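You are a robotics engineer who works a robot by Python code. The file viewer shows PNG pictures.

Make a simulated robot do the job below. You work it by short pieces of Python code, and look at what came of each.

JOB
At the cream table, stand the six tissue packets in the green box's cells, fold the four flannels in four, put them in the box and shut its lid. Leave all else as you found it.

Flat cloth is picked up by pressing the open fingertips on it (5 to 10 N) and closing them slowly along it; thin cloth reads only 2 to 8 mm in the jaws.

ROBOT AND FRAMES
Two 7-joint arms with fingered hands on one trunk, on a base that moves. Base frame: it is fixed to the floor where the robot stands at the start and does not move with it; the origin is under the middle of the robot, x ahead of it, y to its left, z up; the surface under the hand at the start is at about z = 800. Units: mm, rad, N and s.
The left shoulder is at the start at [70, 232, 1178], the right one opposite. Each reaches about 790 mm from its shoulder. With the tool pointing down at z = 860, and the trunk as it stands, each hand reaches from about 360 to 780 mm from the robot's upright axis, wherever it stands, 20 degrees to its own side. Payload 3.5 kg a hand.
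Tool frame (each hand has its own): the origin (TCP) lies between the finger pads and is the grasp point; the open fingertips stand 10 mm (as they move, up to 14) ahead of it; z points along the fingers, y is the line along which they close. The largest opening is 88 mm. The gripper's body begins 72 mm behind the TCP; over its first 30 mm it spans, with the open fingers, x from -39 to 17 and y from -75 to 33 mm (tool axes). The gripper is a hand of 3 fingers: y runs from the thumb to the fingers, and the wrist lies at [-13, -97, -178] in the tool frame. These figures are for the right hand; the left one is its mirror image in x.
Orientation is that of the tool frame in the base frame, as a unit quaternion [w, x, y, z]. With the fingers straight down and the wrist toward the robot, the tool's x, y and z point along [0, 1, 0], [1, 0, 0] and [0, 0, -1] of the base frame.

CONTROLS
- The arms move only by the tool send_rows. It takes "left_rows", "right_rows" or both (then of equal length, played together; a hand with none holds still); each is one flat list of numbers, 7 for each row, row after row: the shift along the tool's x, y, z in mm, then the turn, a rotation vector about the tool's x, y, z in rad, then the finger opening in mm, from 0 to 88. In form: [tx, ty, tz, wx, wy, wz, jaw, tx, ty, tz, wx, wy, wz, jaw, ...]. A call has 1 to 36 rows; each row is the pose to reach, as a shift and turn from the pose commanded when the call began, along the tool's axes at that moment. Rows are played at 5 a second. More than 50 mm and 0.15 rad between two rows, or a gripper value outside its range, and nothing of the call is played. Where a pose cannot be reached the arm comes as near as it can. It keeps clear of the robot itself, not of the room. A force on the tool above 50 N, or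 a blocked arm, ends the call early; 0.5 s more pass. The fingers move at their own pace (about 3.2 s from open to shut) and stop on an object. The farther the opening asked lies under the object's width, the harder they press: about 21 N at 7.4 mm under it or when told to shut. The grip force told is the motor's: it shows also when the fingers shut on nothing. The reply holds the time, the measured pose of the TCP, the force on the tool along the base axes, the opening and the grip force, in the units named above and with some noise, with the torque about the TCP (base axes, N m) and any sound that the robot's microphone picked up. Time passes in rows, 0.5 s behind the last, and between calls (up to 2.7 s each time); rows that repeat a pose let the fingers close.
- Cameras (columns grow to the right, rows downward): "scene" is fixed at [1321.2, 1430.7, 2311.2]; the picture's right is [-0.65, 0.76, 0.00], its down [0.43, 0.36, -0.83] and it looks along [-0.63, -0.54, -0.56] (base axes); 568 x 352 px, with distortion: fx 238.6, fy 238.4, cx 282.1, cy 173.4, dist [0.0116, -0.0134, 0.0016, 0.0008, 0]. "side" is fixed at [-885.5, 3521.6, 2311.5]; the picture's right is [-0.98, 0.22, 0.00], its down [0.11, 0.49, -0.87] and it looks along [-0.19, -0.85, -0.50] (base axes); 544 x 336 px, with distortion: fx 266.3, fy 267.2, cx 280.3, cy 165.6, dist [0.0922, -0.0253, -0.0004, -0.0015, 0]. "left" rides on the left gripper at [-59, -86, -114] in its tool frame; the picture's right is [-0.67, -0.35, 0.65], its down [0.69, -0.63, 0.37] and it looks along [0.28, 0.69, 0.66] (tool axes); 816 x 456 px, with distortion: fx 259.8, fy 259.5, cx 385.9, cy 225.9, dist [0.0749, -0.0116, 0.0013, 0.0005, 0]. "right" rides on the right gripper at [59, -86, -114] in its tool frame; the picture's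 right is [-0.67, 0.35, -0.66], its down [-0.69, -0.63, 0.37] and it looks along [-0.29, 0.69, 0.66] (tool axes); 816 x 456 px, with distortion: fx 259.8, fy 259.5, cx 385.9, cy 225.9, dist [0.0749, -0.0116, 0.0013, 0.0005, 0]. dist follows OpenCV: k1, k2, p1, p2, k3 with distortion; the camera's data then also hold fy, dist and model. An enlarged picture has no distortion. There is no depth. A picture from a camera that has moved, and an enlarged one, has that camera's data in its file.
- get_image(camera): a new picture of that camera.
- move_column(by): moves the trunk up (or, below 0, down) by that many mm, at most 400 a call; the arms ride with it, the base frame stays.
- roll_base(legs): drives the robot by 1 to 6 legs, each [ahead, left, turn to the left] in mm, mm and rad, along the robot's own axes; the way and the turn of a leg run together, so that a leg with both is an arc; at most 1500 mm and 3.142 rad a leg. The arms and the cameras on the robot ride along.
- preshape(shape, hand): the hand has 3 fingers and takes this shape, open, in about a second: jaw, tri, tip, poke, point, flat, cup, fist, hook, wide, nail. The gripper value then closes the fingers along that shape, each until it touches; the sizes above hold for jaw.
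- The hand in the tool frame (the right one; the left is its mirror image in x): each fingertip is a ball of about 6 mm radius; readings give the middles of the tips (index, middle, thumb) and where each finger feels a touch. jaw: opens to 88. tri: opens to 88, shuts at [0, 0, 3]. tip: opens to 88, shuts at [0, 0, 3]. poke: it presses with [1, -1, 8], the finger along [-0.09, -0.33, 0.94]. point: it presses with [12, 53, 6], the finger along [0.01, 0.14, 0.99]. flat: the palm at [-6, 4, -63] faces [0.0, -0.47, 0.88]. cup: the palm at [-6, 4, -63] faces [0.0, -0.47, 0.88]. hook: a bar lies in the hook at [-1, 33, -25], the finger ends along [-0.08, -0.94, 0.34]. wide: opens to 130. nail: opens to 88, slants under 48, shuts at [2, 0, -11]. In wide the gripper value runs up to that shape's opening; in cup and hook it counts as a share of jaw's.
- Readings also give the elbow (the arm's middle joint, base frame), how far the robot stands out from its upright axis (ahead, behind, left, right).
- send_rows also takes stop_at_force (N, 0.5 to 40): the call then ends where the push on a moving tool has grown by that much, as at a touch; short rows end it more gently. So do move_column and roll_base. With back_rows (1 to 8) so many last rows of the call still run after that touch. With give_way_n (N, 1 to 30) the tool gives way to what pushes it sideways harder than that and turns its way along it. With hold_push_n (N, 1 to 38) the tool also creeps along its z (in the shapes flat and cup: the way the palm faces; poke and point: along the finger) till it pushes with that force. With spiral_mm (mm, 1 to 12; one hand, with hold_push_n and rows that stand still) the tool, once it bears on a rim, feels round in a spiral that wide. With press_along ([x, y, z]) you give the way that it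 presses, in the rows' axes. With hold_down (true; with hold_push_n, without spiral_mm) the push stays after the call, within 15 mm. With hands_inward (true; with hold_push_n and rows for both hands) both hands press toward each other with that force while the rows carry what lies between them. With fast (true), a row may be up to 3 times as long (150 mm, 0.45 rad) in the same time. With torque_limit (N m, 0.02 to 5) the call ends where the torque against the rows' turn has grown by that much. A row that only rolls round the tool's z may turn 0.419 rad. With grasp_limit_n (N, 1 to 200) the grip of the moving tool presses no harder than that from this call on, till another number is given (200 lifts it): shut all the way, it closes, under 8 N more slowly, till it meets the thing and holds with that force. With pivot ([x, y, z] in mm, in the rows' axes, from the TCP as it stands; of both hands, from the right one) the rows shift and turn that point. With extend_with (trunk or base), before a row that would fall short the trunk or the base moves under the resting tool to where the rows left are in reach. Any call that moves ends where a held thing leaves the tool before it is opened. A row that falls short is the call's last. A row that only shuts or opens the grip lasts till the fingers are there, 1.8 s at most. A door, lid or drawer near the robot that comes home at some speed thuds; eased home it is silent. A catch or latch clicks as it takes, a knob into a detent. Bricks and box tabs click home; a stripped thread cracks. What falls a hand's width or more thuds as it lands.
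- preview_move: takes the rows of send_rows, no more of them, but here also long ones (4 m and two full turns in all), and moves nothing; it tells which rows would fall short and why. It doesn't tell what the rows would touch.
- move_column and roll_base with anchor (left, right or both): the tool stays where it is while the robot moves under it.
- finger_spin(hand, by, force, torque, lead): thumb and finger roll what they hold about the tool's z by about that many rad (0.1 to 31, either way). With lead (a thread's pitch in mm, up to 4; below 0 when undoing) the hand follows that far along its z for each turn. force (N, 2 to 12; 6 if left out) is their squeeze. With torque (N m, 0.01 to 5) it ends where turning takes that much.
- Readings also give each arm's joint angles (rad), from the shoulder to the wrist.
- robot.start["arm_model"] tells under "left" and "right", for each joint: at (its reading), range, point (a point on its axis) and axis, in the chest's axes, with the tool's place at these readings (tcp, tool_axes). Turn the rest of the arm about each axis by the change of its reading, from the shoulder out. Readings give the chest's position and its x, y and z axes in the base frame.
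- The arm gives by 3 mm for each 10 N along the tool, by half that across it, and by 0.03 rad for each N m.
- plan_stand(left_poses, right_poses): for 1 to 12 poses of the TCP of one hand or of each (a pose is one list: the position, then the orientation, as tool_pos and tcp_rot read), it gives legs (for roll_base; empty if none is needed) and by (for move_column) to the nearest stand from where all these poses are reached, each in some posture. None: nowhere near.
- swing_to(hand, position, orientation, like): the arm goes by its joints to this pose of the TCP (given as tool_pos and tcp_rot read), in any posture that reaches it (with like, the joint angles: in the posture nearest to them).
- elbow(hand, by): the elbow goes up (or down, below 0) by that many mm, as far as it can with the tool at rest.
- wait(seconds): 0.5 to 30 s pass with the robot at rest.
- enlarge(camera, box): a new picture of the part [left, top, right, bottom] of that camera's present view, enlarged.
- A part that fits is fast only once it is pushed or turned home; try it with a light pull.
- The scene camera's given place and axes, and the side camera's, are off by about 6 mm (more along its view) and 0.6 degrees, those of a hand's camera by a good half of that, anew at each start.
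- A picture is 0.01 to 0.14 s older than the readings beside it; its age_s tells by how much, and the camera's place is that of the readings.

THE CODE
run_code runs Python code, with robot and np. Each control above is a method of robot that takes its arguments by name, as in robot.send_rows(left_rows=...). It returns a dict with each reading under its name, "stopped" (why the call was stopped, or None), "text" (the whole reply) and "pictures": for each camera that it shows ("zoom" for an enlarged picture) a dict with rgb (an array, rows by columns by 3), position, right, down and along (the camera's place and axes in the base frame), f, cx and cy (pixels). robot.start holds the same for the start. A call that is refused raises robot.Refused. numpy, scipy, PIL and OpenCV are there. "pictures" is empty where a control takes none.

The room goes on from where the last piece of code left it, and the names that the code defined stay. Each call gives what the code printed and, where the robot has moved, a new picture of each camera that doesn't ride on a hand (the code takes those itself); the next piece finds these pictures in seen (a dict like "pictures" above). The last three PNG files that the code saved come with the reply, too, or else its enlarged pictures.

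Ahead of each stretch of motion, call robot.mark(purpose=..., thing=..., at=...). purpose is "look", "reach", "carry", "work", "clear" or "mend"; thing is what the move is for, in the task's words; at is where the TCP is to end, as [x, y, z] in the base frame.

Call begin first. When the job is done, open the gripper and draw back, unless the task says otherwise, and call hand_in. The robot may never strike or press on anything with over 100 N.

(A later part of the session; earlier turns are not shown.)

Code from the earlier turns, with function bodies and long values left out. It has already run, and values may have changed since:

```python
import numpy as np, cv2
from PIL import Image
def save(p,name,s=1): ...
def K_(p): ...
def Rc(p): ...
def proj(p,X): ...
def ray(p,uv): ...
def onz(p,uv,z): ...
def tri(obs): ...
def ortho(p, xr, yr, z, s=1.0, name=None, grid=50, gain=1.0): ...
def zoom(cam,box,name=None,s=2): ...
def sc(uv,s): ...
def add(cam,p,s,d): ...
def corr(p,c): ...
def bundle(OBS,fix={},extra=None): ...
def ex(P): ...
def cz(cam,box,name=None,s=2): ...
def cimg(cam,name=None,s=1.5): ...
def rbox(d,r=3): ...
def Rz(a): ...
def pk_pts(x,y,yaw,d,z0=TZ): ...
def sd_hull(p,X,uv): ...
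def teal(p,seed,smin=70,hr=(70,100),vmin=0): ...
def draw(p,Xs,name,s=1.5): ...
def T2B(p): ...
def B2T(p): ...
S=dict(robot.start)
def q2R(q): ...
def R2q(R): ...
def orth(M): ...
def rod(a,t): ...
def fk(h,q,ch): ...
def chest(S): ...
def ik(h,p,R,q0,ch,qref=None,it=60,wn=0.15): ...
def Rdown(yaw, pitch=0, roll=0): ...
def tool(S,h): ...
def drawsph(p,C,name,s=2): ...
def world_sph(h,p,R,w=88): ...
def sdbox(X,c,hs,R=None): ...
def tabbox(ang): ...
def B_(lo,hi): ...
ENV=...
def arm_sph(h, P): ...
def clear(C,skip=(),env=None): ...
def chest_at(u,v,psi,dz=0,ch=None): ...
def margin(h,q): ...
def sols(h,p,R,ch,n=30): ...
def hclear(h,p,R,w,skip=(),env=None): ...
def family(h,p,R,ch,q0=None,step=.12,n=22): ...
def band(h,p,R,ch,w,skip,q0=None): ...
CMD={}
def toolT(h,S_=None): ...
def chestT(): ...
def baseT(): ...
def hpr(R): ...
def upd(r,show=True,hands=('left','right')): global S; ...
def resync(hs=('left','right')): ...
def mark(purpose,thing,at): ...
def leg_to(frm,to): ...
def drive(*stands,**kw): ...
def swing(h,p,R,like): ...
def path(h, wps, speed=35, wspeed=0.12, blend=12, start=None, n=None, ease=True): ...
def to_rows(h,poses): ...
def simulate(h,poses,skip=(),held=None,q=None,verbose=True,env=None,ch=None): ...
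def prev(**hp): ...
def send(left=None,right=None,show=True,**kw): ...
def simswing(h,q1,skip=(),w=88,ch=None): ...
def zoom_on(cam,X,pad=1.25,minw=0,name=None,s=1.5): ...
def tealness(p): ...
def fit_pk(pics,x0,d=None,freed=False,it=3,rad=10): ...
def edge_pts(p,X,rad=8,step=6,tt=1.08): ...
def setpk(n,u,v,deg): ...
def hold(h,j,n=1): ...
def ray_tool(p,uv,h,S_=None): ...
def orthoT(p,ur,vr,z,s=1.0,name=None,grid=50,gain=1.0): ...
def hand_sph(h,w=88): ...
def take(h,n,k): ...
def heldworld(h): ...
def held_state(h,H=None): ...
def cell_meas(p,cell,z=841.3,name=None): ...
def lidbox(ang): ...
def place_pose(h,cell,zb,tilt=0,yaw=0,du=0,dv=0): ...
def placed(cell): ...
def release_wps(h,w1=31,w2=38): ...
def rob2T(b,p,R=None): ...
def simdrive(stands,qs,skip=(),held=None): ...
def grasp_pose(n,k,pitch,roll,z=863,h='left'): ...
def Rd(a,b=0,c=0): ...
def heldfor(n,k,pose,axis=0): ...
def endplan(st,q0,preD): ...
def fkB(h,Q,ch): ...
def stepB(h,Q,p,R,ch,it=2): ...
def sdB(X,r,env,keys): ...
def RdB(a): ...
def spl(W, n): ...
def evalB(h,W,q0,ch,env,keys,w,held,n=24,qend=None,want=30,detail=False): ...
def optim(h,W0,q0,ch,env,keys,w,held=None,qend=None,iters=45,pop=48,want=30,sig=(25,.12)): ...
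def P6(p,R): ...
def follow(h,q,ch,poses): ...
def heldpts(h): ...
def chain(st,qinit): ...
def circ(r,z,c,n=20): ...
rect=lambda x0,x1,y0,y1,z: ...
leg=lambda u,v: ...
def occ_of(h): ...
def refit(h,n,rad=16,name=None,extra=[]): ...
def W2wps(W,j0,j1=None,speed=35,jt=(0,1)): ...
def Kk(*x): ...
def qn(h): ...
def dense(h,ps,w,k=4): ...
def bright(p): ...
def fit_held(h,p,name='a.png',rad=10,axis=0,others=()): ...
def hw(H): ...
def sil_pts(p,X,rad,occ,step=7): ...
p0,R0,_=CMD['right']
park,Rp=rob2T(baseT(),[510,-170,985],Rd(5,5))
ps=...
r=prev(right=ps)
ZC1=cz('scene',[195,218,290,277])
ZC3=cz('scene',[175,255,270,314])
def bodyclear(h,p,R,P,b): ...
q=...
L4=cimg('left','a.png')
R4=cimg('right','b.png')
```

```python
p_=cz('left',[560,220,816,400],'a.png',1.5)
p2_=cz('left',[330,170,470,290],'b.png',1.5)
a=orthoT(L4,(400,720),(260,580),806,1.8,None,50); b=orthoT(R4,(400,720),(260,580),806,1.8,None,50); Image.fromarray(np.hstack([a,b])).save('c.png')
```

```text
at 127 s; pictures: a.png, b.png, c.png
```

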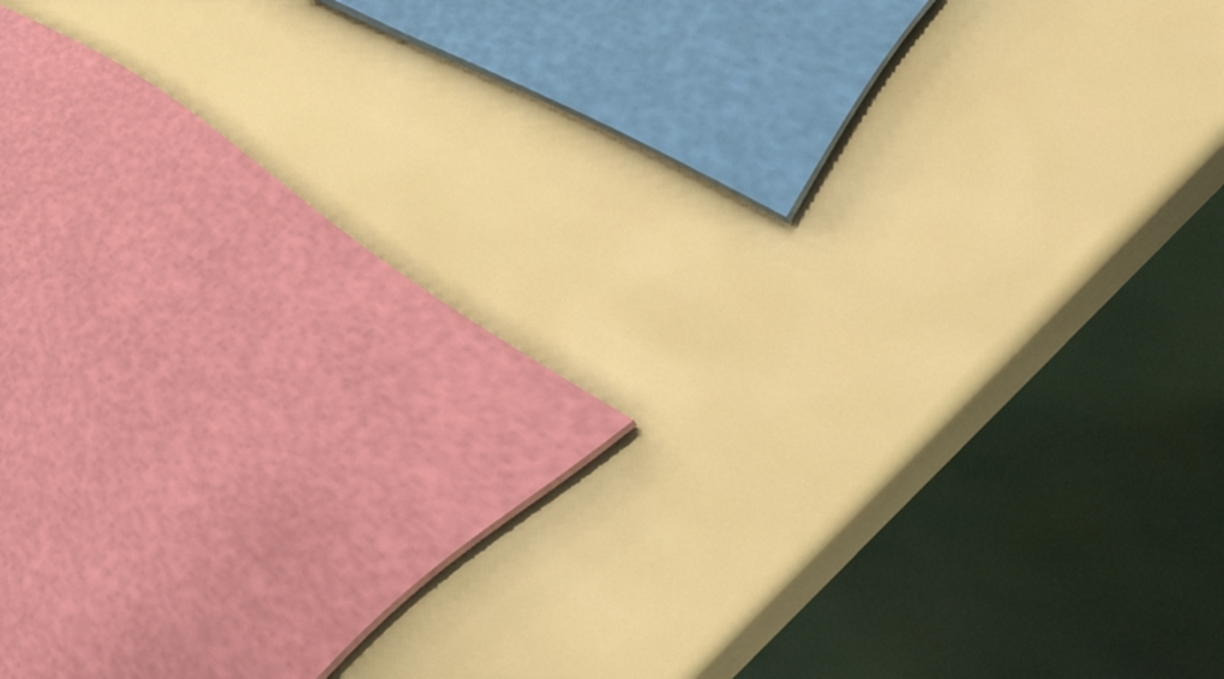

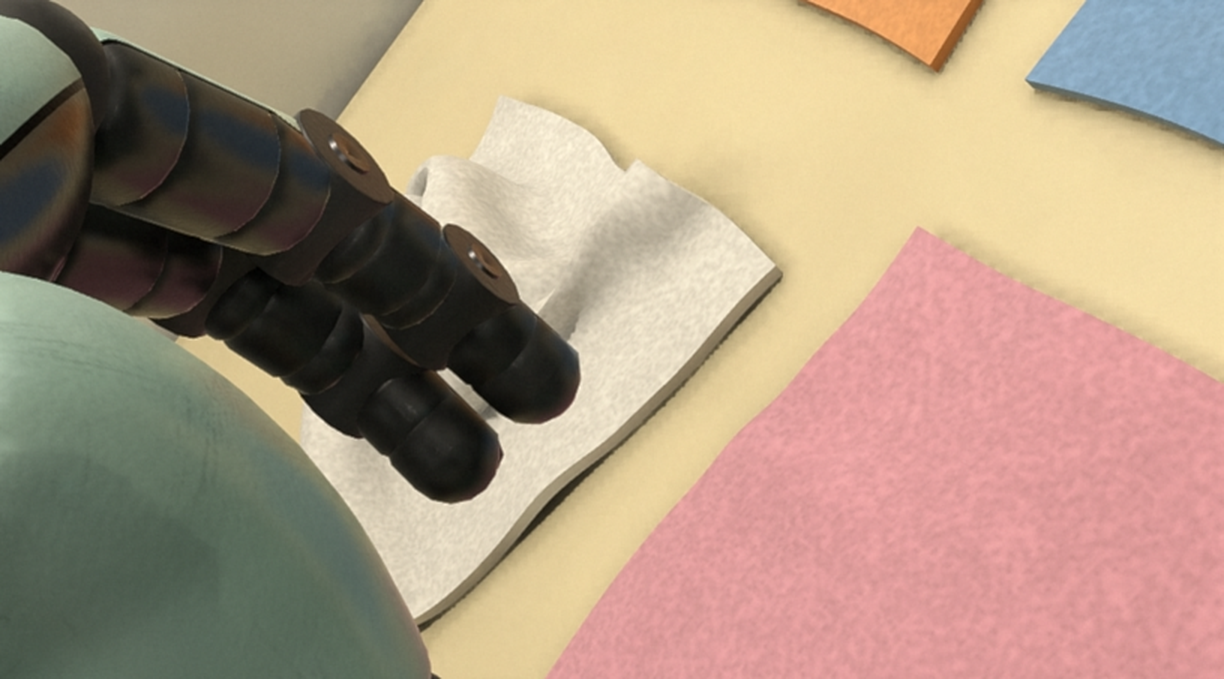

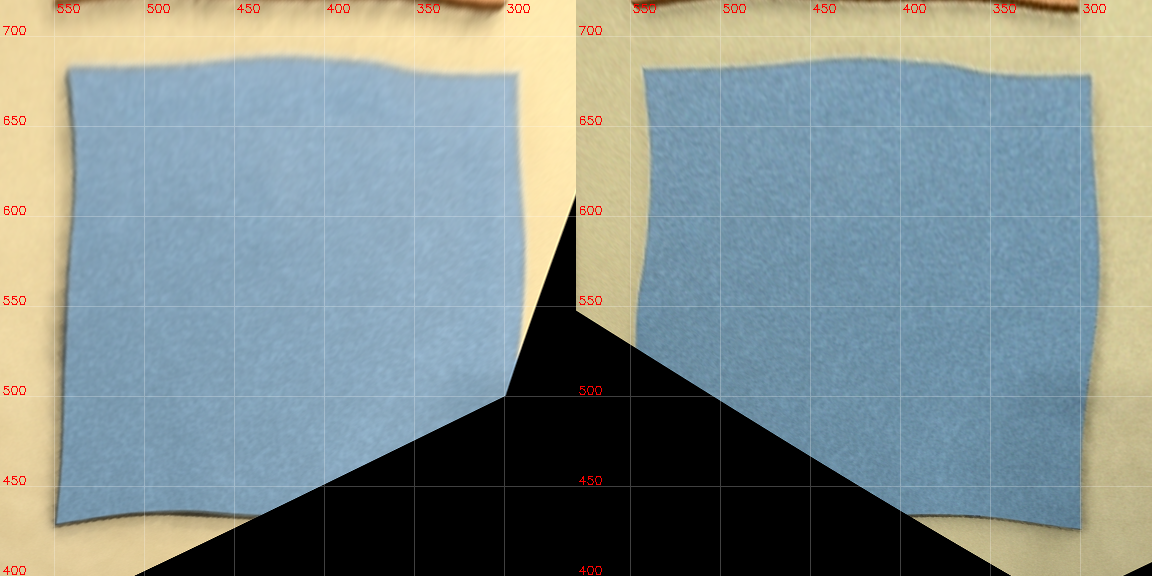

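```python
def path2(wl,wr,**kw):
    n=max(len(path('left',wl,**kw)),len(path('right',wr,**kw)))
    return path('left',wl,n=n,**kw),path('right',wr,n=n,**kw)
def handgap(pl,pr):
    g=1e9
    for (p,R,j),(p2,R2,j2) in zip(pl,pr):
        A=world_sph('left',p,R,j);B=world_sph('right',p2,R2,j2); g=min(g,(np.linalg.norm(A[:,None,:3]-B[None,:,:3],axis=2)-A[:,None,3]-B[None,:,3]).min())
    return round(g)
def sim2(pl,pr,skip=('table',),preview=True):
    simulate('left',pl,skip); simulate('right',pr,skip); print('hand gap',handgap(pl,pr))
    if preview:
        r=robot.preview_move(left_rows=to_rows('left',pl[:36]),right_rows=to_rows('right',pr[:36])); print([l[:300] for l in r['text'].split('\n') if 'fingertips' not in l]); return 'short' not in r['text']
gL=np.array([682-29,542-18,818.]); gR=np.array([679-29,293+19,818.])
pl,pr=path2([(gL+[-10,10,50],Rd(-1),38),(gL,Rd(-1),38,15)],[(gR+[-10,0,50],Rd(-1),38),(gR,Rd(-1),38,15)])
if sim2(pl,pr):
    send(left=pl,right=pr)
    print(S['left_fingertips'],S['right_fingertips'])
    cimg('left','a.png'); cimg('right','b.png')
```

```text
sim left: n=12 hand (268.2, 'bf', 21, 11) arm (348.5, 'bl', 10, 11) held (1000000000.0,) ikerr 0.0 margin 0.36 q [ 1.12  0.33 -0.74  0.95  0.82 -1.23  1.01] el [ 306.  678. 1013.]
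sim right: n=12 hand (90.2, 'bl', 18, 11) arm (114.7, 'bf', 10, 11) held (1000000000.0,) ikerr 0.0 margin 0.44 q [ 0.97  0.27 -0.46  1.09  0.63 -1.41  1.05] el [305. 157. 976.]
hand gap 44
['every row is in reach']
t 129.6 stopped: None | base [-16.542 402.51    0.046] chest z 1155.3
   left joints allow a turn about the tool's z of : [0.873, -0.873]
   right joints allow a turn about the tool's z of : [0.873, -1.222]
  left [653.7 524.2 817.9] [-1.   0.1  0.2] w 37.4 gf 0.0 F [ 1.8 -0.7  0.1] q [ 1.11  0.34 -0.74  0.99  0.82 -1.25  1.03] el [ 304.  681. 1011.]
  right [650.  312.3 818.1] [-1.   0.  -0.2] w 38.1 gf 0.2 F [1.2 0.4 3.8] q [ 0.96  0.27 -0.45  1.12  0.63 -1.44  1.06] el [302. 156. 974.]
   off target [ 0.7  0.2 -0.1] [ 0.003 -0.003 -0.   ]
   off target [-0.   0.3  0.1] [-0.003 -0.    -0.   ]
[[-4.4, 25.1, 4.2], [9.1, 24.9, 2.6], [0.1, -25.6, 1.8]] [[4.7, 25.4, 3.1], [-8.9, 24.5, 1.9], [-0.4, -25.9, 3.1]]
at 130 s; pictures: scene, side, a.png, b.png
```

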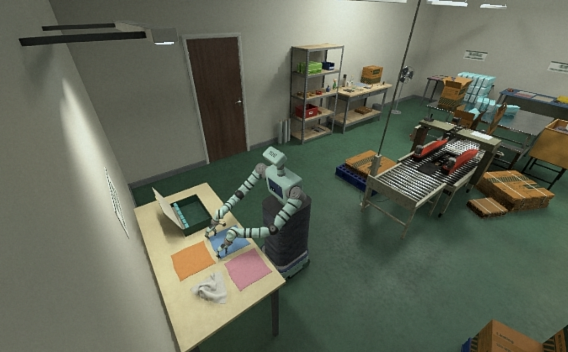

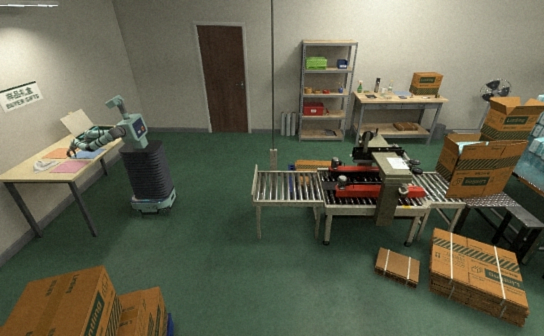

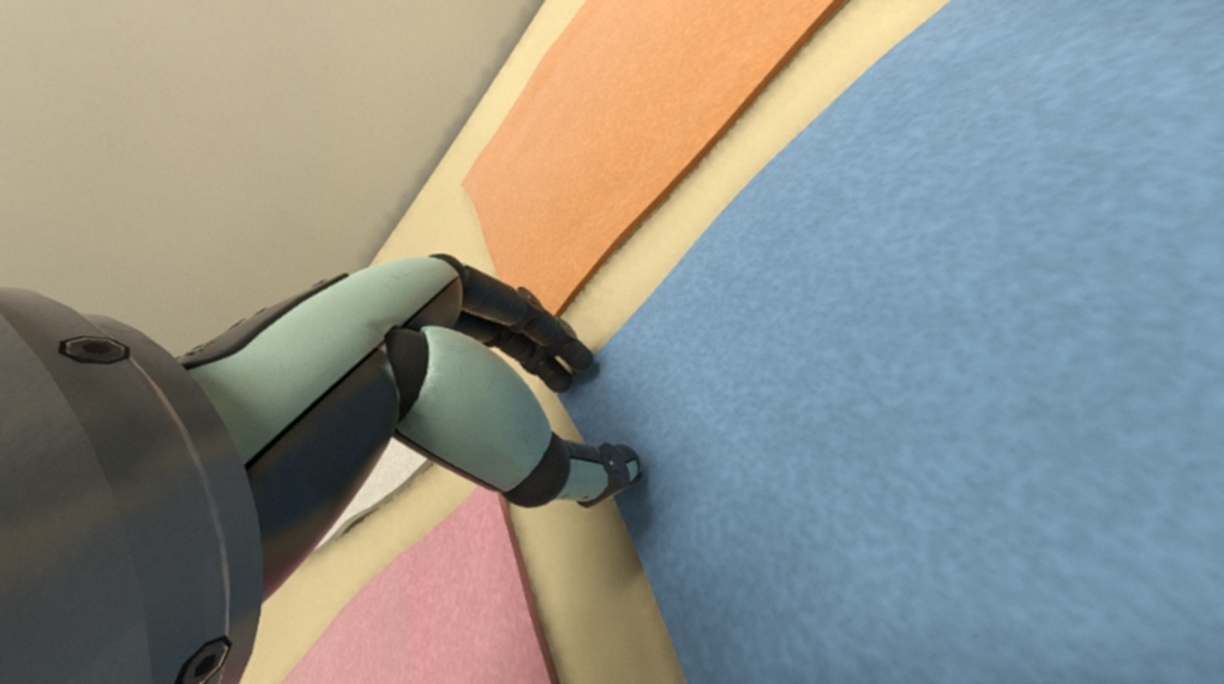

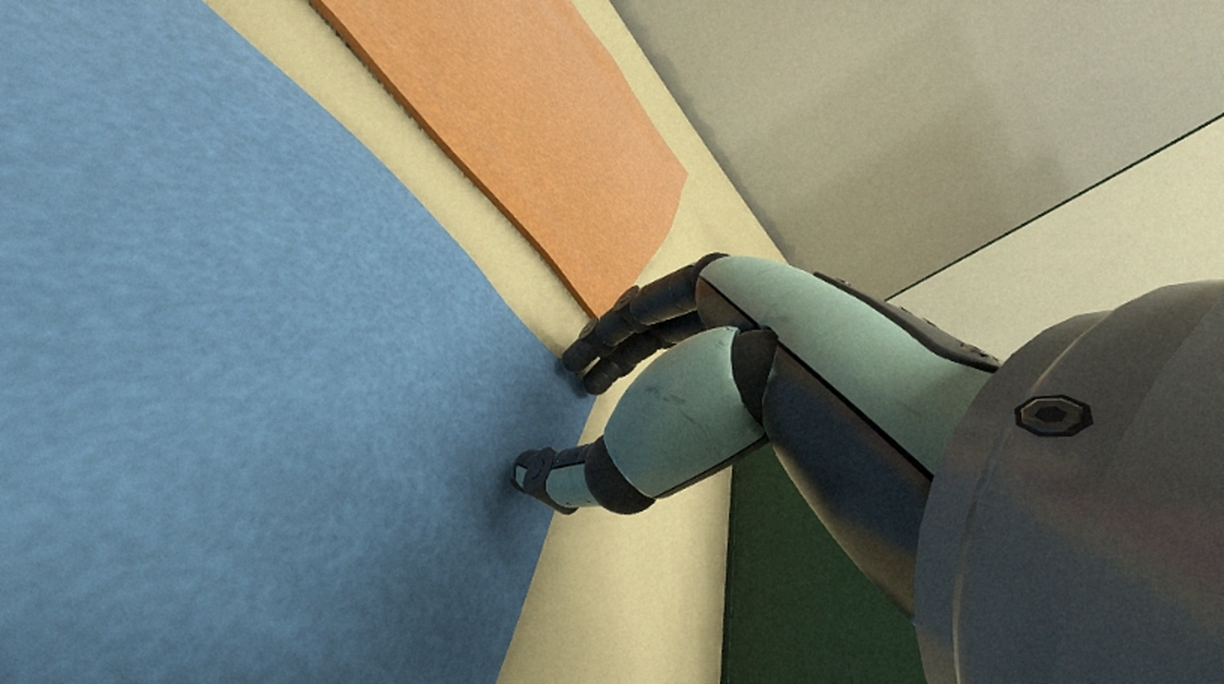

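```python
mark('work','blue flannel',gR-[0,0,5])
js=[38]*6+list(np.linspace(34,0,9))+[0,0]
send(left=[(CMD['left'][0],CMD['left'][1],j) for j in js],right=[(CMD['right'][0],CMD['right'][1],j) for j in js],hold_push_n=7,grasp_limit_n=200)
print(S['left_fingertips'],S['right_fingertips'])
def tipview(h,name,w=230,s=1.0):
    p,R=tool(S,h); p0=cimg(h); c=proj(p0,p)[0]; return cz(h,[c[0]-w/2,c[1]-w*.28,c[0]+w/2,c[1]+w*.28],name,s)
def tips2(name='a.png',w=230):
    a=tipview('left',None,w);b=tipview('right',None,w); Image.fromarray(np.hstack([a['rgb'],b['rgb']])).save(name); return a,b
tips2(); Zs=cz('scene',[195,218,270,265],'b.png')
```

```text
t 136.5 stopped: None | base [-16.542 402.51    0.046] chest z 1155.4
   left_mean force : [1.66, -1.41, 6.19]
   right_mean force : [1.05, 0.35, 5.75]
   left joints allow a turn about the tool's z of : [0.873, -0.873]
   right joints allow a turn about the tool's z of : [0.873, -1.222]
  left [653.2 522.7 811.5] [-1.   0.4  0.1] w 5.5 gf 21.0 F [ 0.5 -1.1  7.1] q [ 1.11  0.33 -0.74  0.95  0.8  -1.21  1.01] el [ 303.  678. 1010.]
  right [649.9 311.9 811.1] [-1.   0.2  0. ] w 5.3 gf 21.2 F [-1.4  1.6  8.5] q [ 0.96  0.26 -0.46  1.09  0.61 -1.4   1.05] el [302. 157. 973.]
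   off target [ 0.2 -1.3 -6.5] [ 0.002 -0.007 -0.   ]
   off target [-0.1 -0.1 -6.9] [ 0.    -0.003 -0.   ]
[[-5.5, 8.7, 3.1], [8.9, 6.0, 1.1], [0.1, -4.5, 0.8]] [[3.5, 7.3, 2.8], [-8.9, 5.7, 2.1], [0.9, -5.8, 0.1]]
at 136 s; pictures: scene, side, a.png, b.png
```

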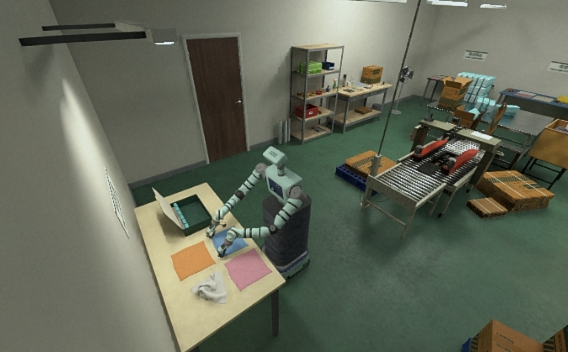

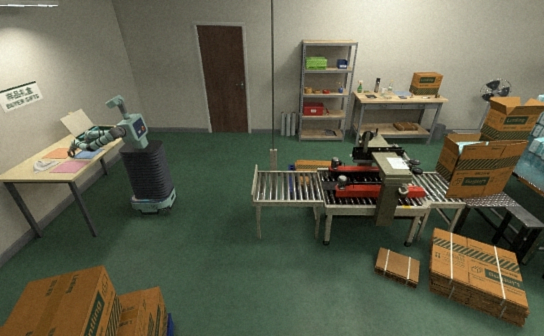

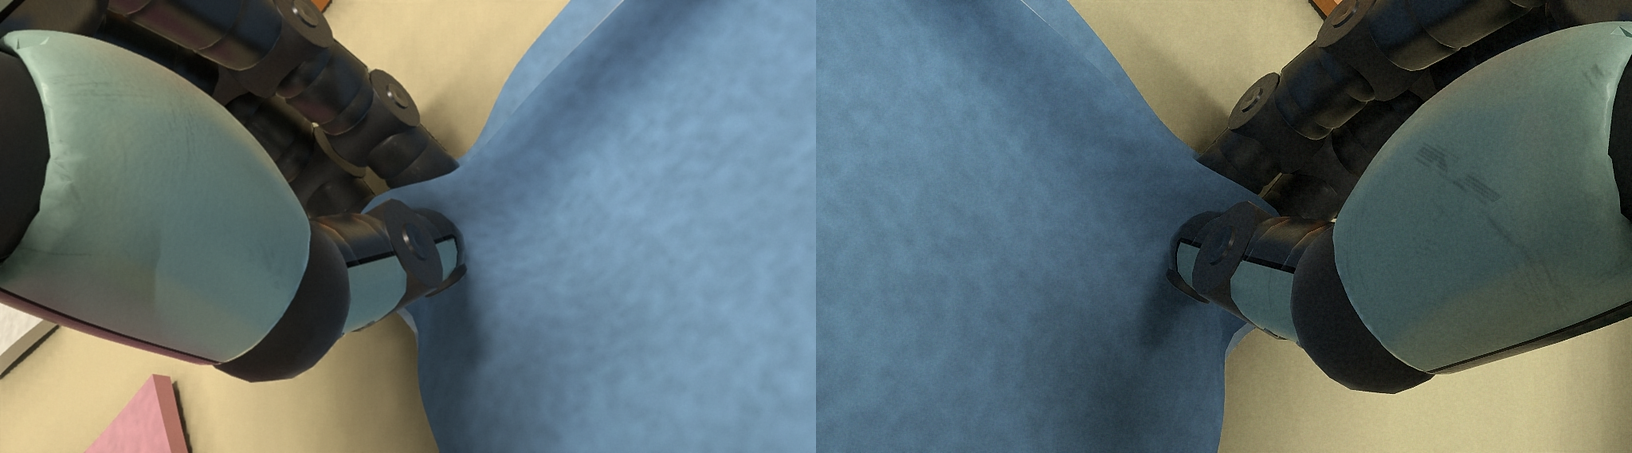

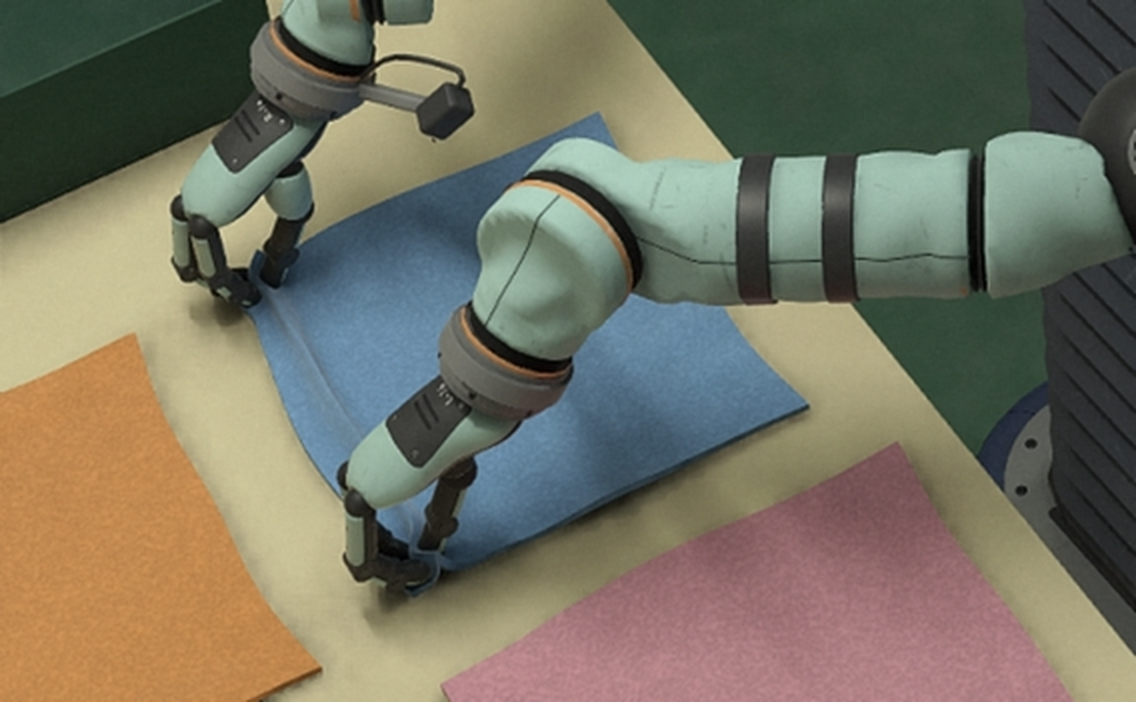

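```python
def topview(ur,vr,z=806,name='a.png',s=2.0,cam='scene',grid=50):
    X=T2B([[u,v,zz] for u in ur for v in vr for zz in(z,)])
    p=zoom_on(cam,X,pad=1.02); orthoT(p,ur,vr,z,s,name,grid); return p
p_=topview((400,720),(260,580),s=2.2,grid=20)
```

```text
at 136 s; pictures: a.png
```

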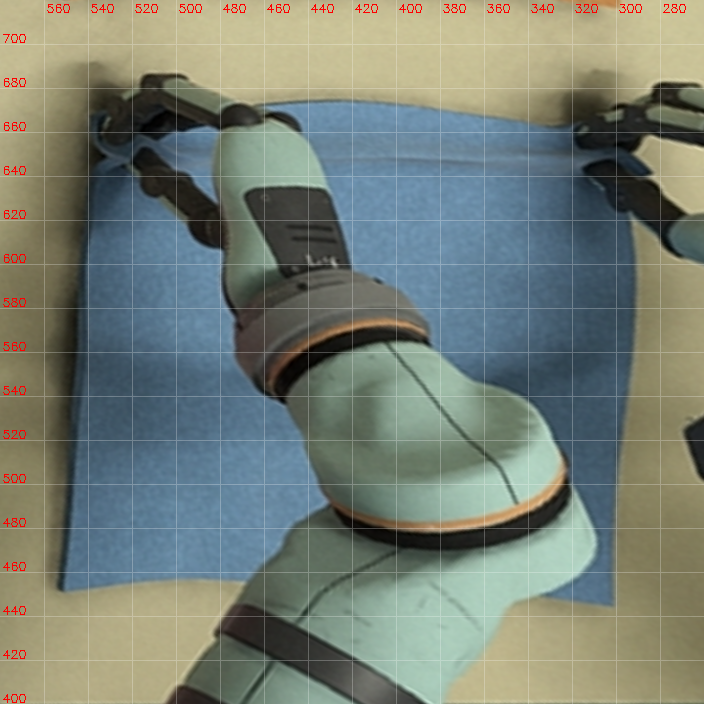

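```python
def arc_wps(p0,p1,H,a0,a1,Rf,n=10,j=0):
    out=[]
    for a in np.linspace(a0,a1,n+1)[1:]:
        t=(1-np.cos(np.pi*a))/2; p=p0+(p1-p0)*t+np.array([0,0,H*np.sin(np.pi*a)]); out.append((p,Rf(a),j))
    return out
FL0,FR0=CMD['left'][0].copy(),CMD['right'][0].copy()
FL1=np.array([452+46,533.5,822.]); FR1=np.array([445+46,321.5,822.])
Rf=lambda a: Rd(-1,28*min(1,a*1.3))
pl,pr=path2(arc_wps(FL0,FL1,72,0,.6,Rf),arc_wps(FR0,FR1,72,0,.6,Rf),speed=16,blend=8)
if sim2(pl,pr):
    mark('work','blue flannel',FR1)
    send(left=pl,right=pr)
    tips2(w=330); Zs=cz('scene',[195,218,270,265],'b.png'); Zs=cz('side',[55,125,125,168],'c.png')
```

```text
sim left: n=10 hand (267.6, 'bl', 21, 0) arm (348.7, 'bf', 10, 0) held (1000000000.0,) ikerr 0.0 margin 0.65 q [ 0.75  0.55 -0.72  1.86  0.45 -1.49  1.42] el [225. 767. 952.]
sim right: n=10 hand (91.1, 'bl', 18, 0) arm (116.9, 'bf', 10, 0) held (1000000000.0,) ikerr 0.0 margin 0.61 q [ 0.6   0.34 -0.53  1.91  0.3  -1.63  1.31] el [217. 107. 904.]
hand gap 43
['every row is in reach']
t 139.0 stopped: None | base [-16.542 402.51    0.046] chest z 1155.1
   left joints allow a turn about the tool's z of : [5.236, -1.396]
   right joints allow a turn about the tool's z of : [0.873, -5.411]
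  left [551.6 531.4 884. ] [-0.7 21.4 -0.2] w 3.5 gf 21.1 F [ 1.8 -1.6 -0.8] q [ 0.74  0.55 -0.71  1.87  0.45 -1.5   1.41] el [223. 767. 949.]
  right [545.3 318.8 883.6] [-0.9 21.4  0. ] w 4.9 gf 21.1 F [1.4 0.5 1.1] q [ 0.58  0.33 -0.53  1.92  0.3  -1.64  1.3 ] el [215. 109. 902.]
   off target [ 0.   1.6 -2.8] [-0.003  0.007  0.003]
   off target [-0.6  0.7 -3.1] [0.    0.007 0.001]
at 139 s; pictures: scene, side, a.png, b.png, c.png
```

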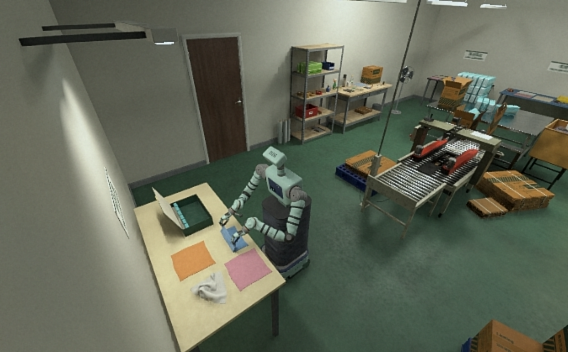

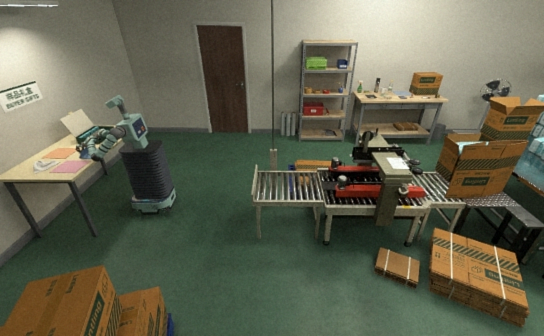

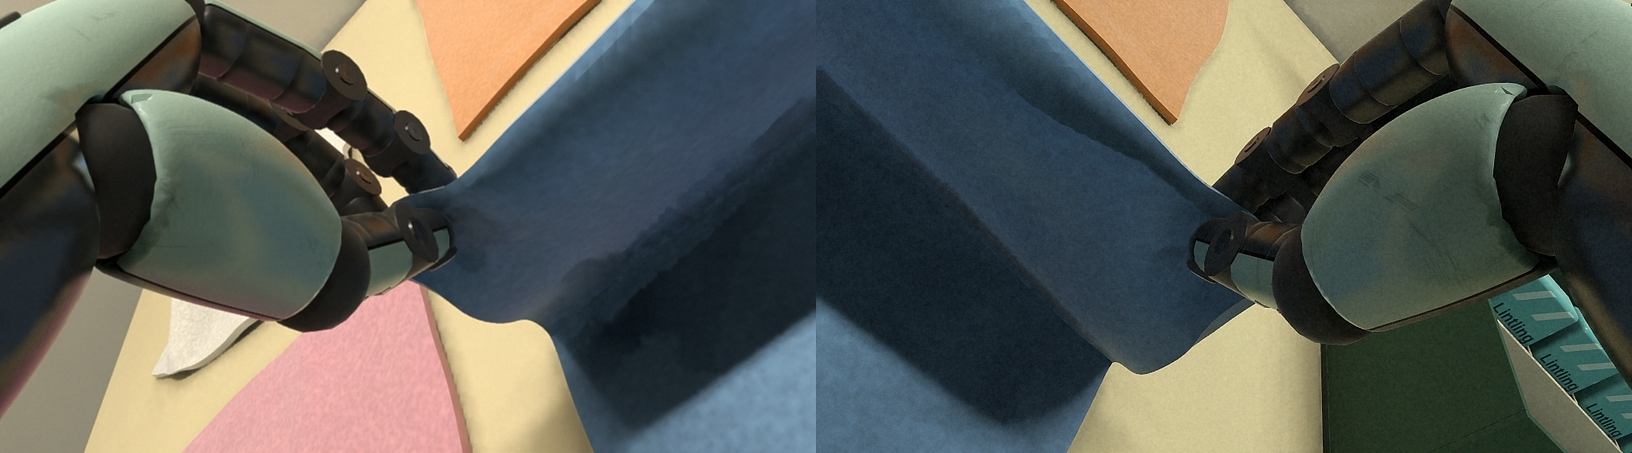

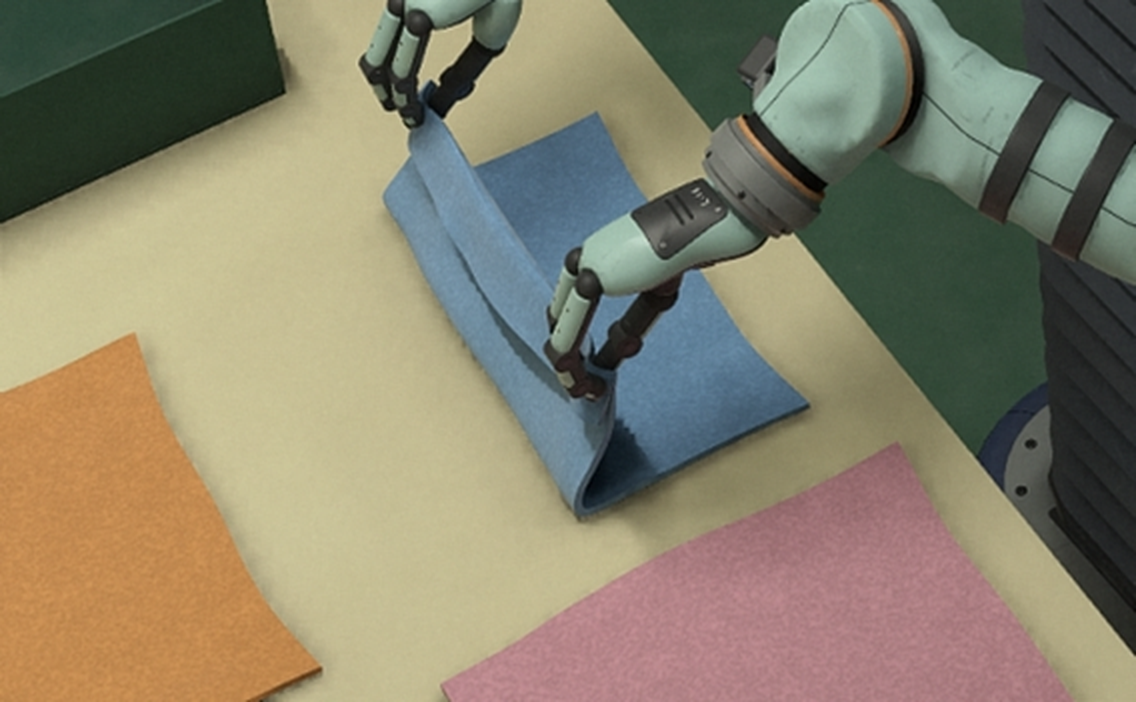

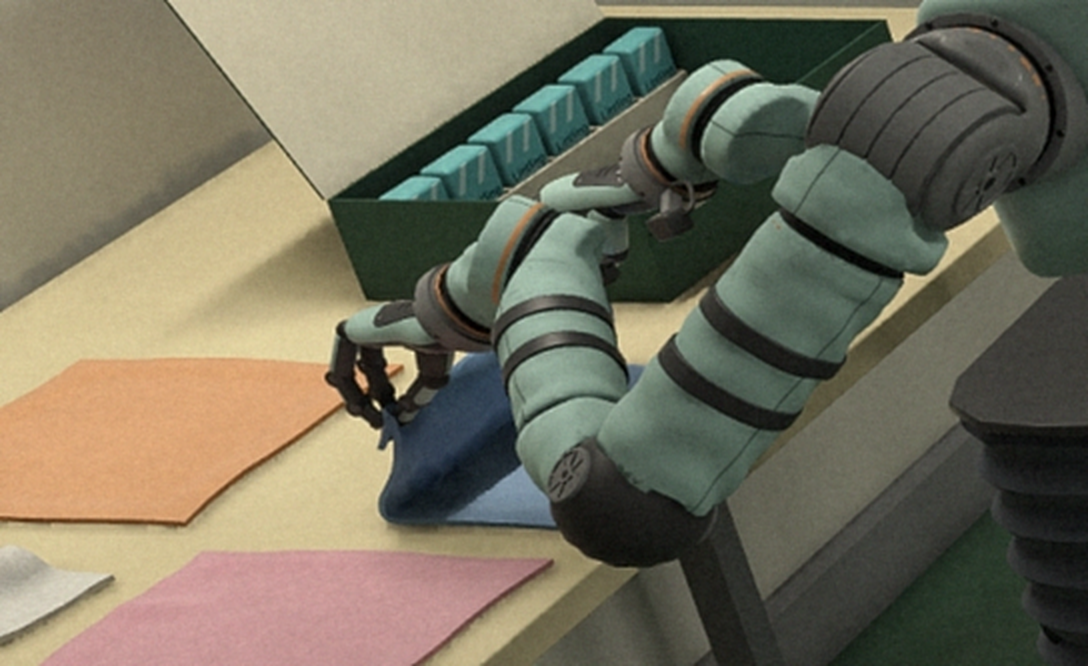

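```python
resync()
FL1=np.array([452+44,533.5,826.]); FR1=np.array([445+44,321.5,826.])
Rf=lambda a: Rd(-1,21.5+(a-.6)/.4*13)
pl,pr=path2(arc_wps(FL0,FL1,66,.6,1,Rf),arc_wps(FR0,FR1,66,.6,1,Rf),speed=14,blend=8)
if sim2(pl,pr,skip=()):
    send(left=pl,right=pr)
    tips2(w=330); Zs=cz('scene',[205,218,270,259],'b.png'); topview((400,620),(260,580),s=2.5,grid=20,name='c.png')
```

```text
sim left: n=7 hand (12.2, 'table', 2, 6) arm (106.7, 'table', 10, 6) held (1000000000.0,) ikerr 0.0 margin 0.52 q [ 0.49  0.59 -0.88  1.94 -0.14 -1.28  1.63] el [153. 786. 912.]
sim right: n=7 hand (12.2, 'table', 2, 6) arm (109.0, 'table', 10, 6) held (1000000000.0,) ikerr 0.0 margin 0.49 q [ 0.36  0.41 -0.77  1.96 -0.25 -1.37  1.55] el [149.  76. 879.]
hand gap 44
['every row is in reach']
t 141.2 stopped: None | base [-16.542 402.51    0.046] chest z 1155.1
   left joints allow a turn about the tool's z of : [4.363, -1.047]
   right joints allow a turn about the tool's z of : [0.873, -2.269]
  left [496.  533.8 825.6] [-1.  34.6 -0.1] w 3.4 gf 21.6 F [ 1.6 -1.6  1.8] q [ 0.49  0.59 -0.87  1.95 -0.15 -1.27  1.62] el [151. 786. 911.]
  right [489.5 321.3 825.9] [-0.8 34.8 -0.2] w 4.9 gf 20.8 F [ 1.6 -0.3  2.7] q [ 0.36  0.41 -0.77  1.96 -0.26 -1.37  1.54] el [147.  76. 878.]
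   off target [-0.   0.3 -0.4] [-0.002 -0.001 -0.   ]
   off target [ 0.5 -0.2 -0.1] [-0.003 -0.006  0.002]
at 141 s; pictures: scene, side, a.png, b.png, c.png
```

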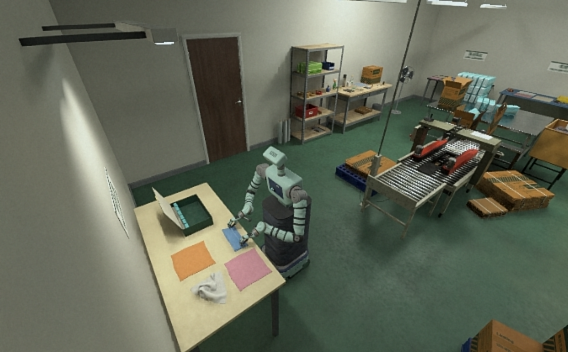

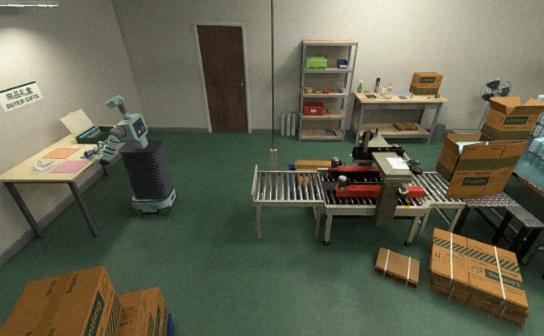

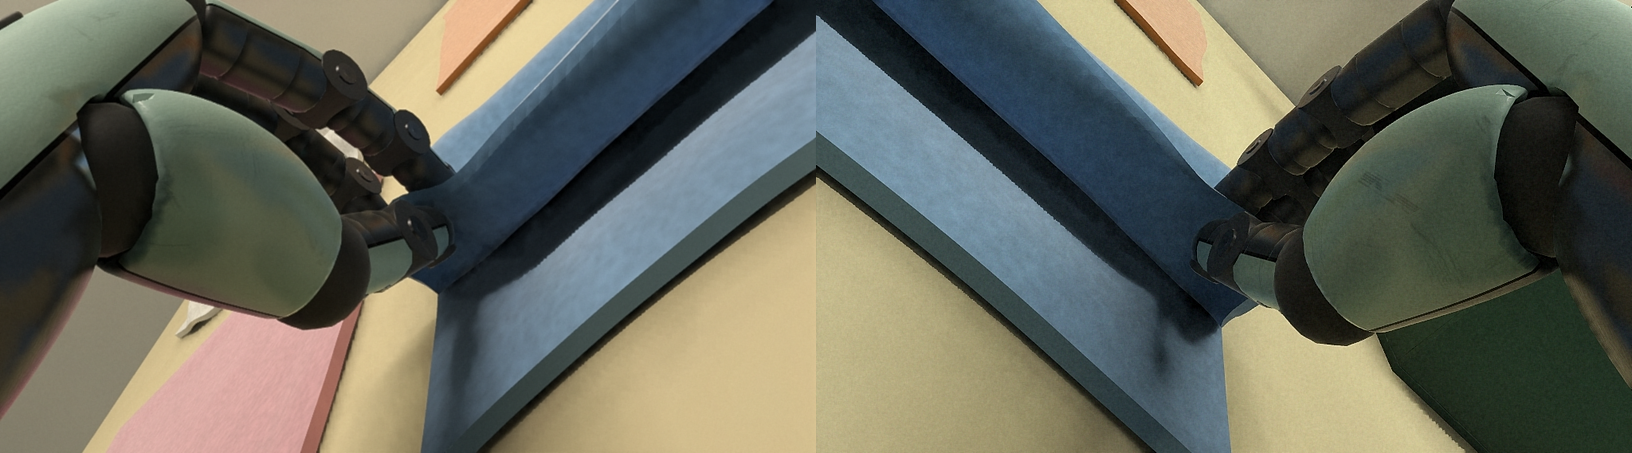

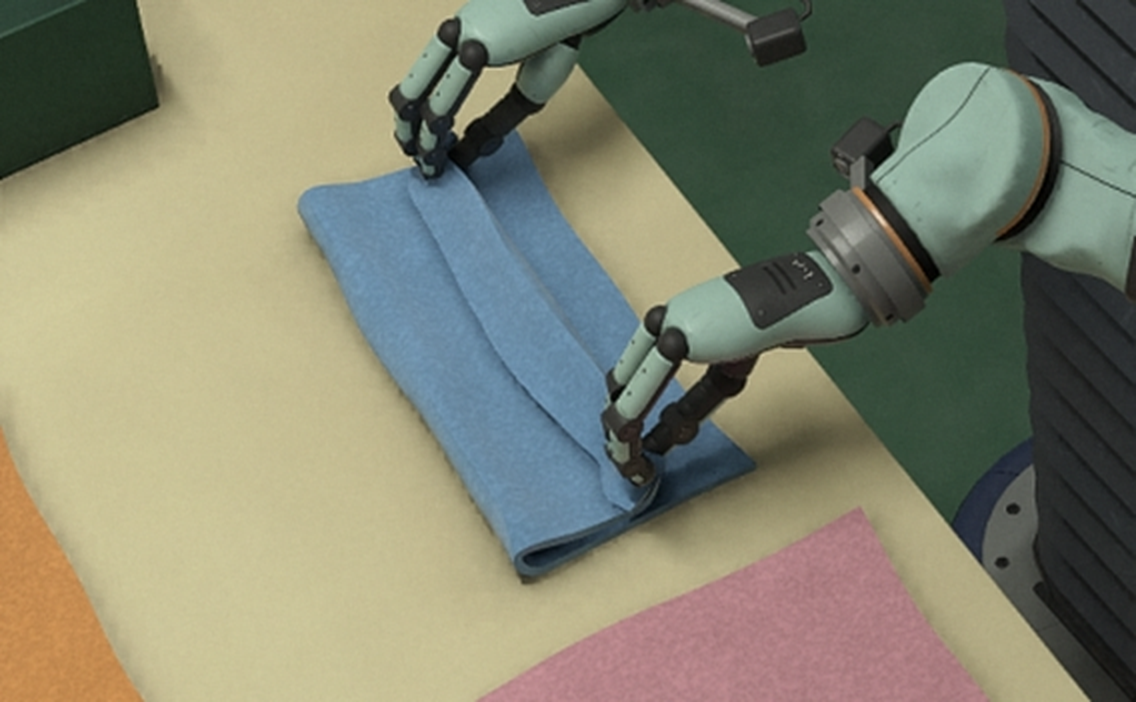

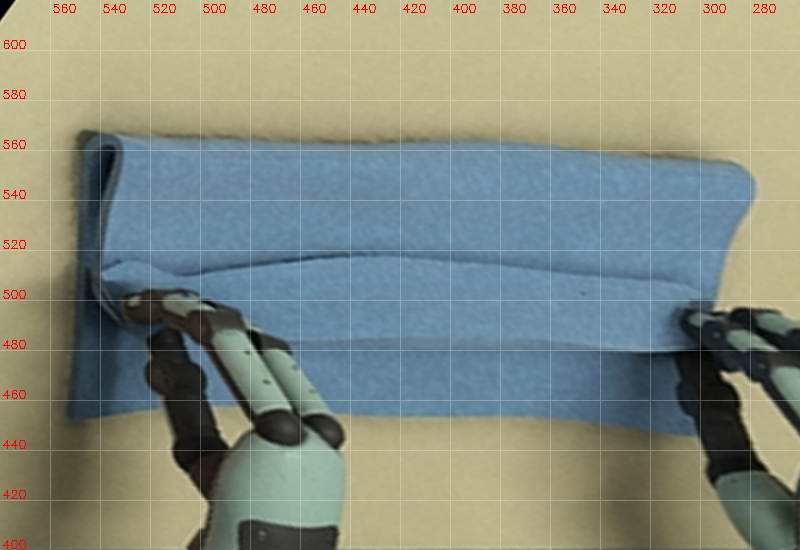

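```python
def both(fn): return {h:fn(h) for h in('left','right')}
mark('clear','blue flannel',FR1+[-50,0,60])
send(**both(lambda h:[(CMD[h][0]+[0,0,dz],CMD[h][1],j) for dz,j in((0,12),(1,20),(3,28),(4,32),(4,32))]))
tips2(w=330); Zs=cz('scene',[205,218,270,259],'b.png')
```

```text
t 143.2 stopped: None | base [-16.542 402.51    0.046] chest z 1155.2
   left joints allow a turn about the tool's z of : [4.189, -1.047]
   right joints allow a turn about the tool's z of : [0.873, -2.269]
  left [496.5 533.9 829.2] [-1.  34.6 -0.1] w 28.6 gf 0.0 F [ 1.1  0.3 -1.7] q [ 0.49  0.59 -0.86  1.96 -0.14 -1.28  1.61] el [152. 786. 912.]
  right [489.7 321.  829.4] [-0.8 34.7 -0.3] w 30.9 gf 0.1 F [ 1.4 -0.3  0.4] q [ 0.37  0.42 -0.78  1.98 -0.24 -1.39  1.54] el [150.  75. 880.]
   off target [ 0.5  0.4 -0.8] [-0.001 -0.001 -0.002]
   off target [ 0.7 -0.5 -0.6] [-0.005 -0.004  0.   ]
at 143 s; pictures: scene, side, a.png, b.png
```

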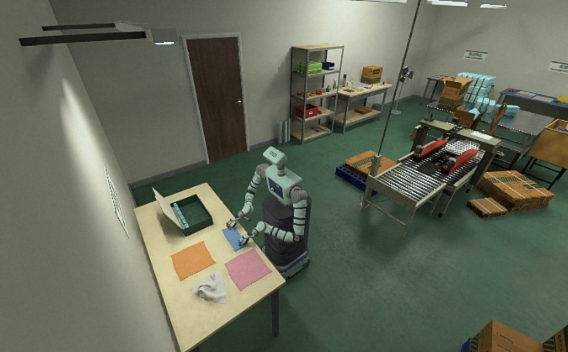

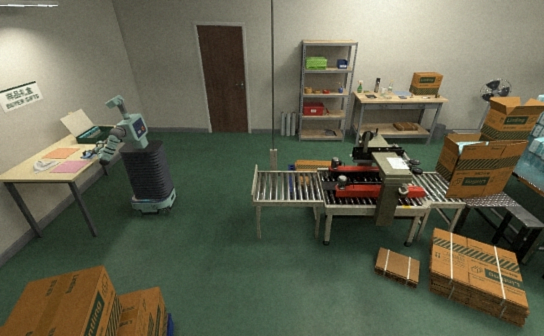

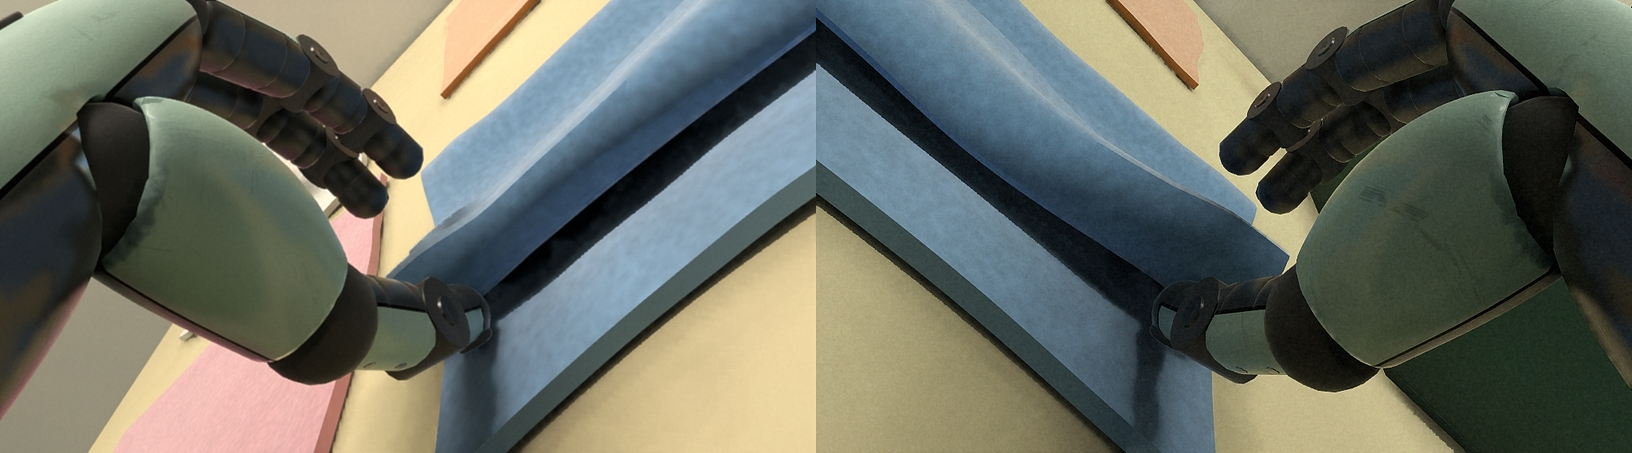

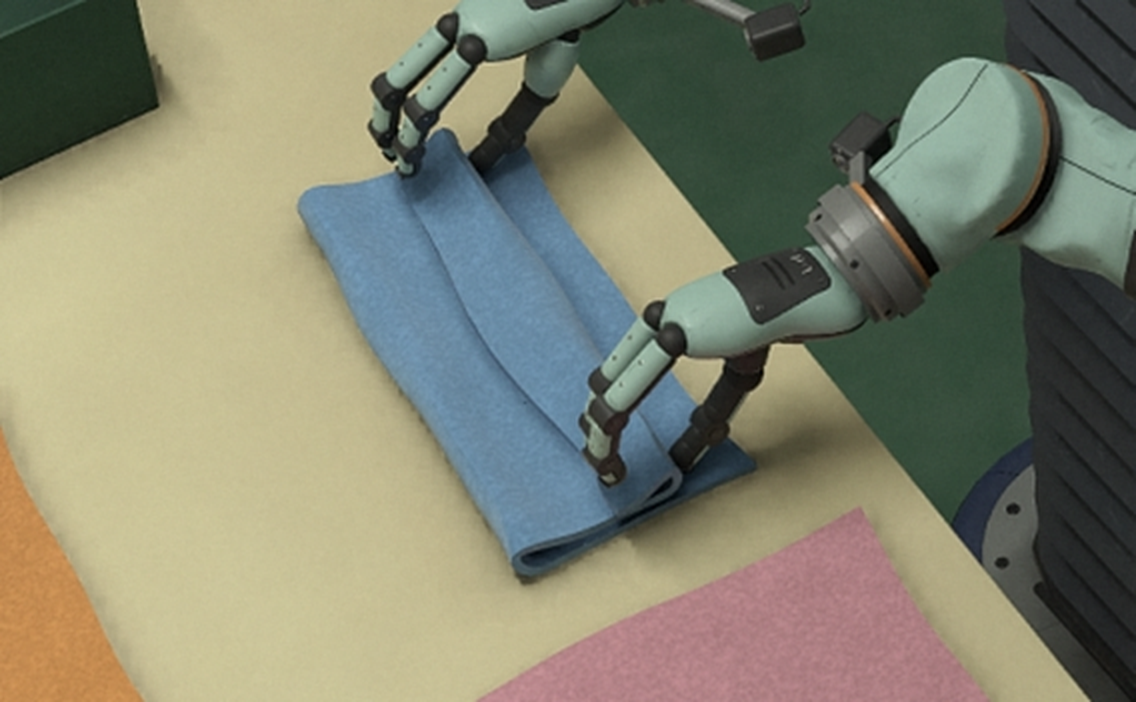

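```python
def at_fingers(F,R,j,h):   # TCP pose that puts the finger pair's middle at F
    off=np.array([2. if h=='left' else -2.,j/2+6,3.]); return (np.array(F,float)-R@off,R,j)
def at_thumb(F,R,j,h): return (np.array(F,float)-R@np.array([0,-j/2-6.5,2.5]),R,j)
def stroke(h,v0,v1,hd):
    return [(*at_fingers([520,v0,841],Rd(hd*.3,22),50,h),6),(*at_fingers([528,(v0+v1)/2,836],Rd(hd*.7,8),66,h),8),(*at_fingers([533,v1,826],Rd(hd,-5),70,h),8),
            (*at_fingers([530,v1,816],Rd(hd,-5),70,h),8),(*at_fingers([490,v1,816],Rd(hd,-5),70,h),10)]
pl,pr=path2(stroke('left',535,512,-12),stroke('right',319,342,12),blend=6)
if sim2(pl,pr,skip=()):
    mark('mend','blue flannel hem',[400,342,815])
    send(left=pl,right=pr)
    tips2(w=330); Zs=cz('scene',[205,218,270,259],'b.png')
```

```text
sim left: n=12 hand (7.2, 'table', 0, 7) arm (117.5, 'table', 10, 0) held (1000000000.0,) ikerr 0.0 margin 0.52 q [ 0.72  0.6  -0.77  1.94  1.   -1.76  1.35] el [215. 780. 950.]
sim right: n=12 hand (7.2, 'table', 0, 7) arm (117.1, 'table', 10, 0) held (1000000000.0,) ikerr 0.0 margin 0.5 q [ 0.53  0.32 -0.53  1.96  0.85 -1.98  1.26] el [200. 108. 894.]
hand gap 51
['every row is in reach']
t 146.1 stopped: None | base [-16.444 402.532   0.046] chest z 1155.7
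   left joints allow a turn about the tool's z of : [5.061, -1.222]
   right joints allow a turn about the tool's z of : [0.873, -5.236]
  left [450.4 519.5 822.1] [-12.2  -4.6   0.1] w 72.2 gf 0.0 F [ 2.5 -0.2 -0.9] q [ 0.72  0.61 -0.78  1.96  0.99 -1.74  1.35] el [215. 784. 953.]
  right [450.9 335.2 822.4] [11.9 -4.8  0.1] w 70.8 gf 0.1 F [ 2.4 -1.1  1.4] q [ 0.53  0.32 -0.53  1.97  0.84 -1.99  1.26] el [200. 106. 894.]
   off target [ 0.5  1.  -0.5] [-0.    -0.007 -0.004]
   off target [ 1.  -0.3 -0.2] [ 0.002 -0.004 -0.002]
at 146 s; pictures: scene, side, a.png, b.png
```

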